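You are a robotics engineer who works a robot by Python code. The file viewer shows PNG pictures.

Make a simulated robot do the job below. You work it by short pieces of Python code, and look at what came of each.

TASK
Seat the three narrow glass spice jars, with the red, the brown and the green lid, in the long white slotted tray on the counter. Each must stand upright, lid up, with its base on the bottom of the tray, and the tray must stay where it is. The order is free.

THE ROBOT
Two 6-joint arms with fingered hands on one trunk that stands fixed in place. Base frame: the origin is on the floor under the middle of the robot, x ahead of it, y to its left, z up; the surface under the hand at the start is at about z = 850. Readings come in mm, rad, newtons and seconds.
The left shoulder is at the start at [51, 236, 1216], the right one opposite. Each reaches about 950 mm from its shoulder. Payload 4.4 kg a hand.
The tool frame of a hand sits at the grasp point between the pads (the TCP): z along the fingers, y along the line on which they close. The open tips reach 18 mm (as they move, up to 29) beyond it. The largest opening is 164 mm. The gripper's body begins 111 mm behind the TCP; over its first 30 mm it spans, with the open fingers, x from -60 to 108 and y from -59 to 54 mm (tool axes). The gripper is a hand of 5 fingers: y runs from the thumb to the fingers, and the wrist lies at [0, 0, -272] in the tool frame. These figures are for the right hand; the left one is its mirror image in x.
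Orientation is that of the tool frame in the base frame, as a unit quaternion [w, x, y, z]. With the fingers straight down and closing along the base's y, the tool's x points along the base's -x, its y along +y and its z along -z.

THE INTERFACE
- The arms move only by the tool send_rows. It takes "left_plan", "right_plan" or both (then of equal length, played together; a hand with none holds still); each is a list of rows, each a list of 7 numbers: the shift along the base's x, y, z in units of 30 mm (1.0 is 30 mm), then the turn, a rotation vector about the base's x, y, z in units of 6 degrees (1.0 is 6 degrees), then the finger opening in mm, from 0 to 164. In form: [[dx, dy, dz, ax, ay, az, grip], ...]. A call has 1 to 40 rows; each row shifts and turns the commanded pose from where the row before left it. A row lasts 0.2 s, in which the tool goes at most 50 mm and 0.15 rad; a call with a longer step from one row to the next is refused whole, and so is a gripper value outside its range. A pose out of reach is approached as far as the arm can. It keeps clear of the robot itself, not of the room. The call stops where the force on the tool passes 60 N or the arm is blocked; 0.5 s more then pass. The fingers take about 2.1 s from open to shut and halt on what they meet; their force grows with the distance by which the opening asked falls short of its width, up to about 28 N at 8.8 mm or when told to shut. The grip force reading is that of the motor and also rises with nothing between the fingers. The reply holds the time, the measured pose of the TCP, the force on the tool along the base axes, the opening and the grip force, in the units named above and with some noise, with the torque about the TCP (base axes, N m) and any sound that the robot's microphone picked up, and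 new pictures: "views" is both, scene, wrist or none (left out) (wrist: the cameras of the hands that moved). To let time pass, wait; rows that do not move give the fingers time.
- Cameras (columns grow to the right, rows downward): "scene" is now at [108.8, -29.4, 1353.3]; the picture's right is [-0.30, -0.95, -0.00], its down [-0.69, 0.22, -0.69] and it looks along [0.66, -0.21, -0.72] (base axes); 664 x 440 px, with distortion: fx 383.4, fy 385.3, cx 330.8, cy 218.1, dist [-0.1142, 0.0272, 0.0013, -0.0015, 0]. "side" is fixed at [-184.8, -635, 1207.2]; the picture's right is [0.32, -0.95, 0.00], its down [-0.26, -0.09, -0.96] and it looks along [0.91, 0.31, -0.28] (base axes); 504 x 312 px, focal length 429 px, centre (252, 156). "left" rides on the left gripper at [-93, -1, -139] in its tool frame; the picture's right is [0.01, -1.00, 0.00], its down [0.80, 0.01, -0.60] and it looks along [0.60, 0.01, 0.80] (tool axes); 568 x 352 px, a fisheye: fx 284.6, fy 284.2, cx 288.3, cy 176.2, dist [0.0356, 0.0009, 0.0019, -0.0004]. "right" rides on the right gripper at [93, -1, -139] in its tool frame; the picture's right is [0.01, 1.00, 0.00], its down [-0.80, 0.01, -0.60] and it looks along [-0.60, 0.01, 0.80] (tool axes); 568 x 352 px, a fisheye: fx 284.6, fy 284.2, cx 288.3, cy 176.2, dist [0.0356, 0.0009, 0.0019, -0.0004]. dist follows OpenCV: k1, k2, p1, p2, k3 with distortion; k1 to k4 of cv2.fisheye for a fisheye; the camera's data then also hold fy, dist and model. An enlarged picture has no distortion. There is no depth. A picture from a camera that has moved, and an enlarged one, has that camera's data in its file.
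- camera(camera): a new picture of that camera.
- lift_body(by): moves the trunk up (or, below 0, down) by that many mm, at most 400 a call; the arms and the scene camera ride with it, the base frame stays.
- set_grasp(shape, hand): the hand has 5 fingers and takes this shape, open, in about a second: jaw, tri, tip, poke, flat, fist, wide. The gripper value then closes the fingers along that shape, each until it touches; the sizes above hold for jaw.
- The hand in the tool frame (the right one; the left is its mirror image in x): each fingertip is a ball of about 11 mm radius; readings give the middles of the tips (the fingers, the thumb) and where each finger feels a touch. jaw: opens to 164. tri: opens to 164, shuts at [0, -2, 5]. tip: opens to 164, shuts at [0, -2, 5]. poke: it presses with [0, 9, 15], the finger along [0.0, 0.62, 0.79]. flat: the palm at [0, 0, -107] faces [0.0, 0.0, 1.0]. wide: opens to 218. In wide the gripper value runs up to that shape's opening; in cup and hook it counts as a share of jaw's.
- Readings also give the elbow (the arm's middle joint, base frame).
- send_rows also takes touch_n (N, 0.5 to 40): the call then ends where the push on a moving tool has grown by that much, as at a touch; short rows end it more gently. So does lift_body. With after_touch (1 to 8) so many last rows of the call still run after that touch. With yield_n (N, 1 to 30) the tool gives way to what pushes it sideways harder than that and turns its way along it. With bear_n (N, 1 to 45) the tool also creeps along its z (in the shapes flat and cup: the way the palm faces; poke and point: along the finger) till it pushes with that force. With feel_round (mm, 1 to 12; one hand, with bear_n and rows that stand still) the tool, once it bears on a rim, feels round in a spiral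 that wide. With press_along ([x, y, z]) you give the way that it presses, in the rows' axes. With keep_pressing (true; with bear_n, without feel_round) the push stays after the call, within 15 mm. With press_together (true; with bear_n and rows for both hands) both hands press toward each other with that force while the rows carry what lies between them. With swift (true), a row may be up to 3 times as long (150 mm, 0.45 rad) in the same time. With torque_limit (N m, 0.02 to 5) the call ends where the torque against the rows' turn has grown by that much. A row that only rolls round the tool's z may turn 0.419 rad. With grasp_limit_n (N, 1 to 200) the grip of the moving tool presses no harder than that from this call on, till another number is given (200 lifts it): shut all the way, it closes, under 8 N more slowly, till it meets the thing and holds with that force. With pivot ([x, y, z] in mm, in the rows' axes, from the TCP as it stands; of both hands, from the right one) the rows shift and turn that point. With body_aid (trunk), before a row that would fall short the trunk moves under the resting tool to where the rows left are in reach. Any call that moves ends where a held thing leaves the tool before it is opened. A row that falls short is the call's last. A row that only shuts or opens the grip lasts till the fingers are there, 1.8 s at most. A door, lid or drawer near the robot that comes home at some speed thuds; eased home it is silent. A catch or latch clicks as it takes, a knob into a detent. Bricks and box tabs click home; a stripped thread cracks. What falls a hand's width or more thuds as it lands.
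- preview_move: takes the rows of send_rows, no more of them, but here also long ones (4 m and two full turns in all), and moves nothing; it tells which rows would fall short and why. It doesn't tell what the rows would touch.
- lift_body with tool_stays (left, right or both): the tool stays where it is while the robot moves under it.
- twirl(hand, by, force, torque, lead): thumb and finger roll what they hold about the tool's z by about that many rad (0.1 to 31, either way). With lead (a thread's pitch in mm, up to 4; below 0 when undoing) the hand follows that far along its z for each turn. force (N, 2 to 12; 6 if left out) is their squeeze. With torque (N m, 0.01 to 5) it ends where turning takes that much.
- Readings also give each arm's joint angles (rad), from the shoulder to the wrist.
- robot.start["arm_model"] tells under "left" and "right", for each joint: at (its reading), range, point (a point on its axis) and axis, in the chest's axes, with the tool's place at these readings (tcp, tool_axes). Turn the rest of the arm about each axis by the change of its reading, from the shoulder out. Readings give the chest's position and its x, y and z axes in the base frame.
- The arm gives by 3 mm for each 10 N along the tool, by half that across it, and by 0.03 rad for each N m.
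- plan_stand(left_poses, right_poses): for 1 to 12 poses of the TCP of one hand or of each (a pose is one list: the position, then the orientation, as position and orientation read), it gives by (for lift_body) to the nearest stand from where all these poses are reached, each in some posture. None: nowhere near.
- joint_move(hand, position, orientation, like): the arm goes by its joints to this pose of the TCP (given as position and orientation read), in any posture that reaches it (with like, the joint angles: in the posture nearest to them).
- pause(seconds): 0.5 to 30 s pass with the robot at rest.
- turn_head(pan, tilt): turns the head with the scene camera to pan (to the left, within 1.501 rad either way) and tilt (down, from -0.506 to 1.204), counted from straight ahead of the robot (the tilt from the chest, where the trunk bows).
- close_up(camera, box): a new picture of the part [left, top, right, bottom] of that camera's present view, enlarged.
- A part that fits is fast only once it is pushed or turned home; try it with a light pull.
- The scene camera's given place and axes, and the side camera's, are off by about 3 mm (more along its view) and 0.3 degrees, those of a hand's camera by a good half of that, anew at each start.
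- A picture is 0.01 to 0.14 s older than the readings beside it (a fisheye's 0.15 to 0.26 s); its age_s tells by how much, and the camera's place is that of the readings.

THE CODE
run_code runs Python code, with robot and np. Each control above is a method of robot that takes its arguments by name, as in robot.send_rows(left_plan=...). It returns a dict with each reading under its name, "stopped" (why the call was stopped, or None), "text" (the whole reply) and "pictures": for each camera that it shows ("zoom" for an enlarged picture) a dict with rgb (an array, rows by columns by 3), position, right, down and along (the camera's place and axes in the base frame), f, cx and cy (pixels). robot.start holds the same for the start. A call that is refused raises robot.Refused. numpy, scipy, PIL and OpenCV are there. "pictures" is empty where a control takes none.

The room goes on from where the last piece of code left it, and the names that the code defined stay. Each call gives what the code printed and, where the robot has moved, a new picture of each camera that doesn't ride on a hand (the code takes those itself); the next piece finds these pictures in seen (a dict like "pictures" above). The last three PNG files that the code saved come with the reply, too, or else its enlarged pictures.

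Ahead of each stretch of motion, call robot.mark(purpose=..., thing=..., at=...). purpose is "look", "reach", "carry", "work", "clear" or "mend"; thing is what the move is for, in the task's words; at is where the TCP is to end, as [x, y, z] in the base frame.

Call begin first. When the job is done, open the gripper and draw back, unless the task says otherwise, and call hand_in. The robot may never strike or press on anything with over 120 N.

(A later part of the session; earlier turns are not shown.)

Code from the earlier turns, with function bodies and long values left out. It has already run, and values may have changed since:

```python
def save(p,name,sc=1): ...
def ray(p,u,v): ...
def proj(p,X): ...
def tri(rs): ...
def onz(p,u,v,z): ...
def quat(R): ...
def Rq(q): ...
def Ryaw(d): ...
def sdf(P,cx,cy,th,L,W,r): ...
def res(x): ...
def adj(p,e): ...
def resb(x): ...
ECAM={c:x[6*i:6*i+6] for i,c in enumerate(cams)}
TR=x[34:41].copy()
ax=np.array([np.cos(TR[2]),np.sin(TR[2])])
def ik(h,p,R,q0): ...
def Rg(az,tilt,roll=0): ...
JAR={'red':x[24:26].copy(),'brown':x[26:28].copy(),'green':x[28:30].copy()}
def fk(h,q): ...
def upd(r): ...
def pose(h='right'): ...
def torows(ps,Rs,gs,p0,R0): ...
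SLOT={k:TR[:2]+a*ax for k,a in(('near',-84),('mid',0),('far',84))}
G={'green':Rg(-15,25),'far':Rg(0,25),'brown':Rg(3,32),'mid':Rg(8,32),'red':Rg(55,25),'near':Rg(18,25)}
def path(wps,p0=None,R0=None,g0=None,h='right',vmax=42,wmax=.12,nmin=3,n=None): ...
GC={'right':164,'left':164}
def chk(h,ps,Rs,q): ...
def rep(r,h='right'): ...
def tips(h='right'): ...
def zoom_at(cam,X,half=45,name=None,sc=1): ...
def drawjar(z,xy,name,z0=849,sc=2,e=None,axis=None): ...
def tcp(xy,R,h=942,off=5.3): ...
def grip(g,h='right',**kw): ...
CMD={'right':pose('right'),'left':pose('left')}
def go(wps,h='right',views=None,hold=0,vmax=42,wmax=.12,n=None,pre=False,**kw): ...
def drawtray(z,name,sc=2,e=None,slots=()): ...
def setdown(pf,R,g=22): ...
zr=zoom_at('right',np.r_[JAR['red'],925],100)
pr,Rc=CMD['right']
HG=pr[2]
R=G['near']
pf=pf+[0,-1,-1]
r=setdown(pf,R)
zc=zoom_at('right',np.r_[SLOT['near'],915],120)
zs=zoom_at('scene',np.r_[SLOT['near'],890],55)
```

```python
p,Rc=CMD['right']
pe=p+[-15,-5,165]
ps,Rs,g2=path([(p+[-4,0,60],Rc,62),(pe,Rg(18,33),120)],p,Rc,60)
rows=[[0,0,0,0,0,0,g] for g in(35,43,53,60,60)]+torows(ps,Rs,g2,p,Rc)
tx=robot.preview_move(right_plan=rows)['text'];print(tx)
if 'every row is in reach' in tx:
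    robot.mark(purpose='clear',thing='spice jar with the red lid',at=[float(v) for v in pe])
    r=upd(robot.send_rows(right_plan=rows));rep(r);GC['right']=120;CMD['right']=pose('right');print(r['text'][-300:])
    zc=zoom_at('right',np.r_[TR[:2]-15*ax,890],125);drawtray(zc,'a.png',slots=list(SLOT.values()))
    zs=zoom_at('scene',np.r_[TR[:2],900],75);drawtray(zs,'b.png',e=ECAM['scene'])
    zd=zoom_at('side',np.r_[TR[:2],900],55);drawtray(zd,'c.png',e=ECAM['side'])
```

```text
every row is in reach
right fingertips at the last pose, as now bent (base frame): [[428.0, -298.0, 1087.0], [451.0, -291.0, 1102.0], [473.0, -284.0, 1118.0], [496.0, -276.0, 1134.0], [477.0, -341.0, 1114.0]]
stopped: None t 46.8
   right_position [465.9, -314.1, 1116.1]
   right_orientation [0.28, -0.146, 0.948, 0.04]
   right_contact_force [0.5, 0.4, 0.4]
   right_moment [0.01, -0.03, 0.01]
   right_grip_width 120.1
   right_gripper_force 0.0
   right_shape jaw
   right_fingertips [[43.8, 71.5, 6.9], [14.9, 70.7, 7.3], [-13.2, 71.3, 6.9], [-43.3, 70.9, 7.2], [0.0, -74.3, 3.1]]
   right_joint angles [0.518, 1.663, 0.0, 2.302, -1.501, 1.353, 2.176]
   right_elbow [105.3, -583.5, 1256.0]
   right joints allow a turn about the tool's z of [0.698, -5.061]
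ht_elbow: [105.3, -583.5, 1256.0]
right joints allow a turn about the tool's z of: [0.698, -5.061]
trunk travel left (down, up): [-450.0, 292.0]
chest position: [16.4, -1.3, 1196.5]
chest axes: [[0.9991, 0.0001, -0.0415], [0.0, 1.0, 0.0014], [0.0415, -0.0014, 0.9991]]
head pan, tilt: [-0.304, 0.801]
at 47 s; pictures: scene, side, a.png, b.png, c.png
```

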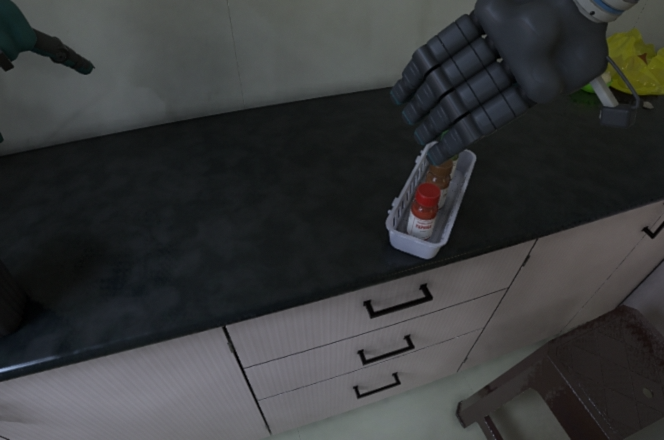

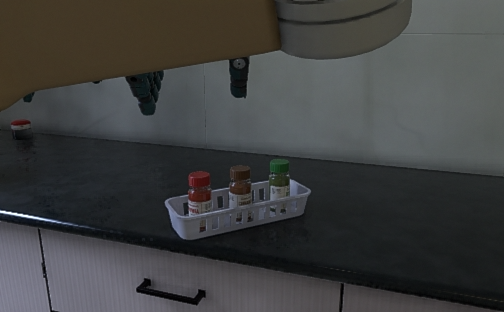

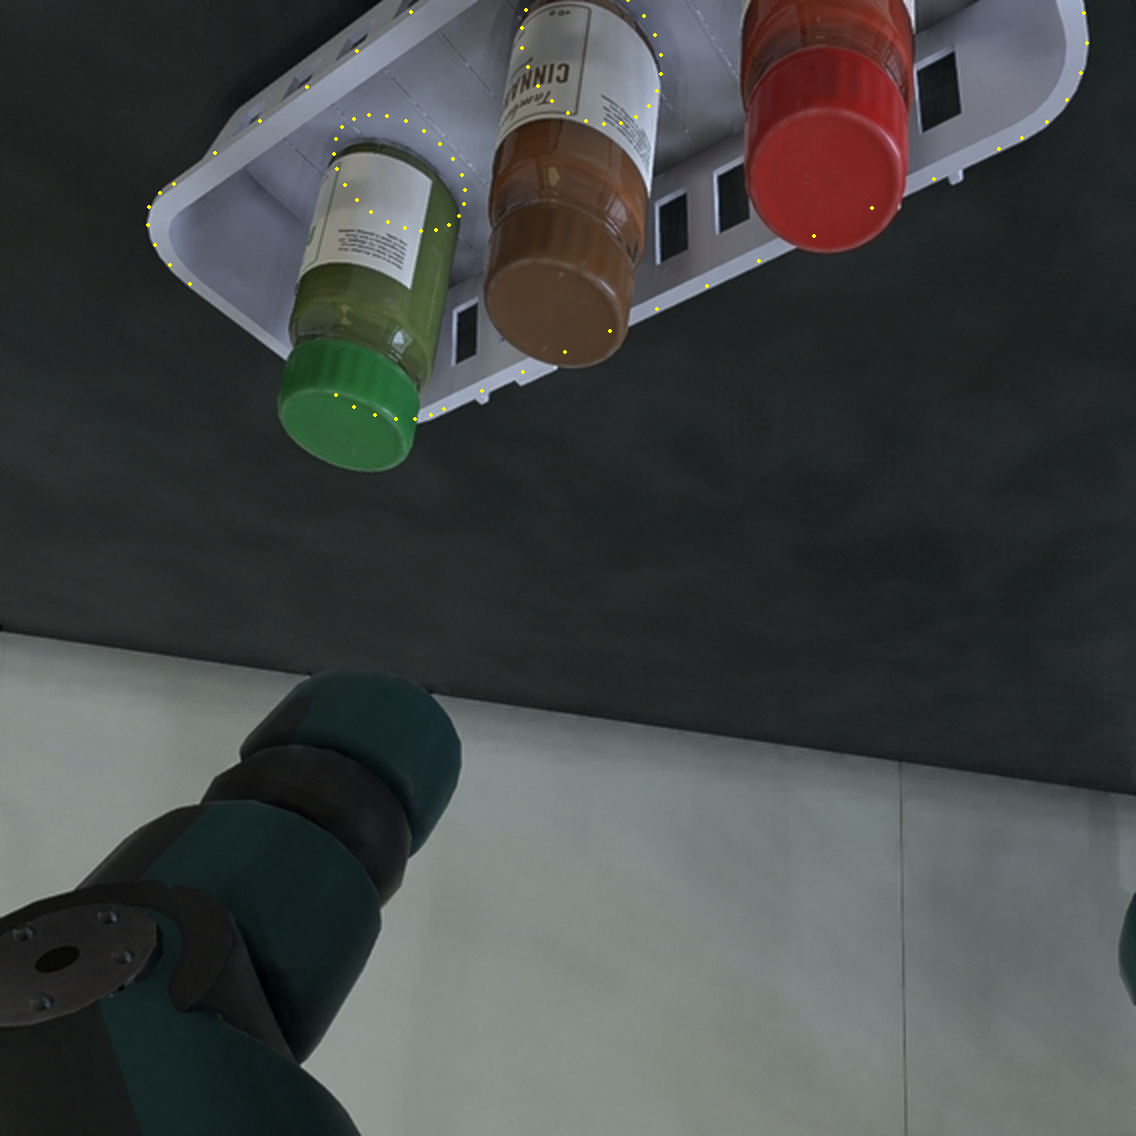

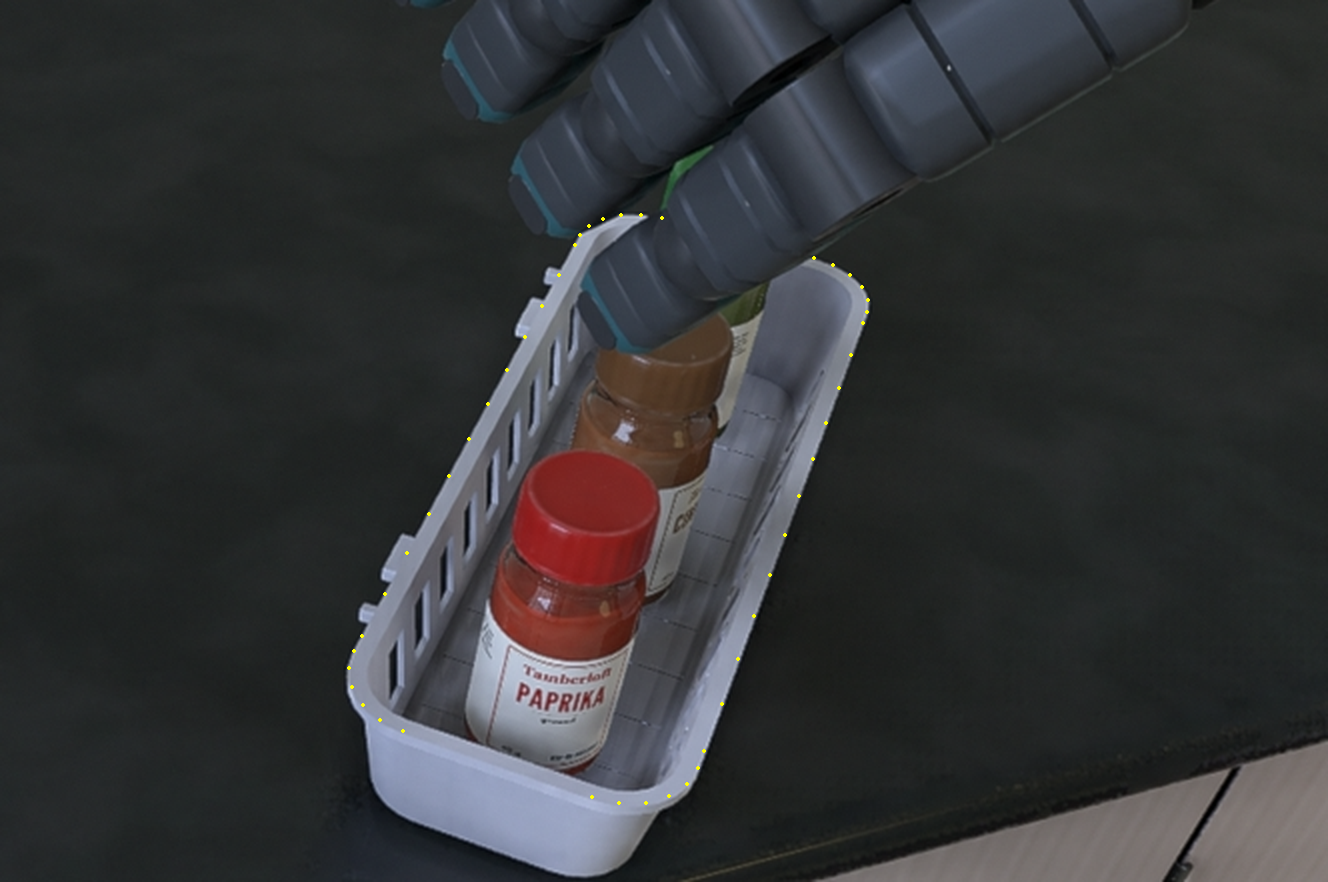

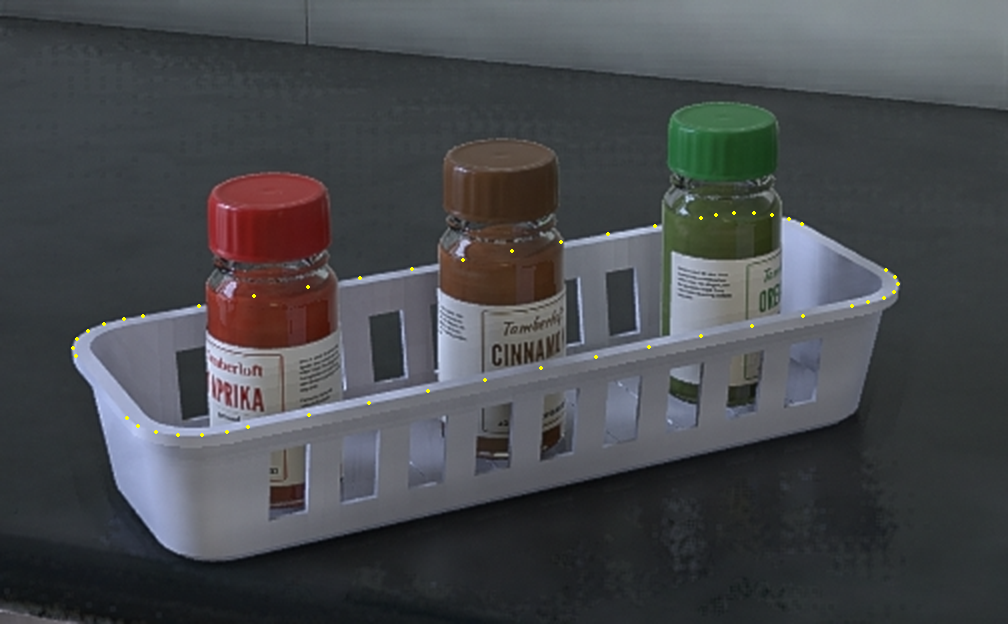

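Request:
hand_in()

```text
Handed in.
```

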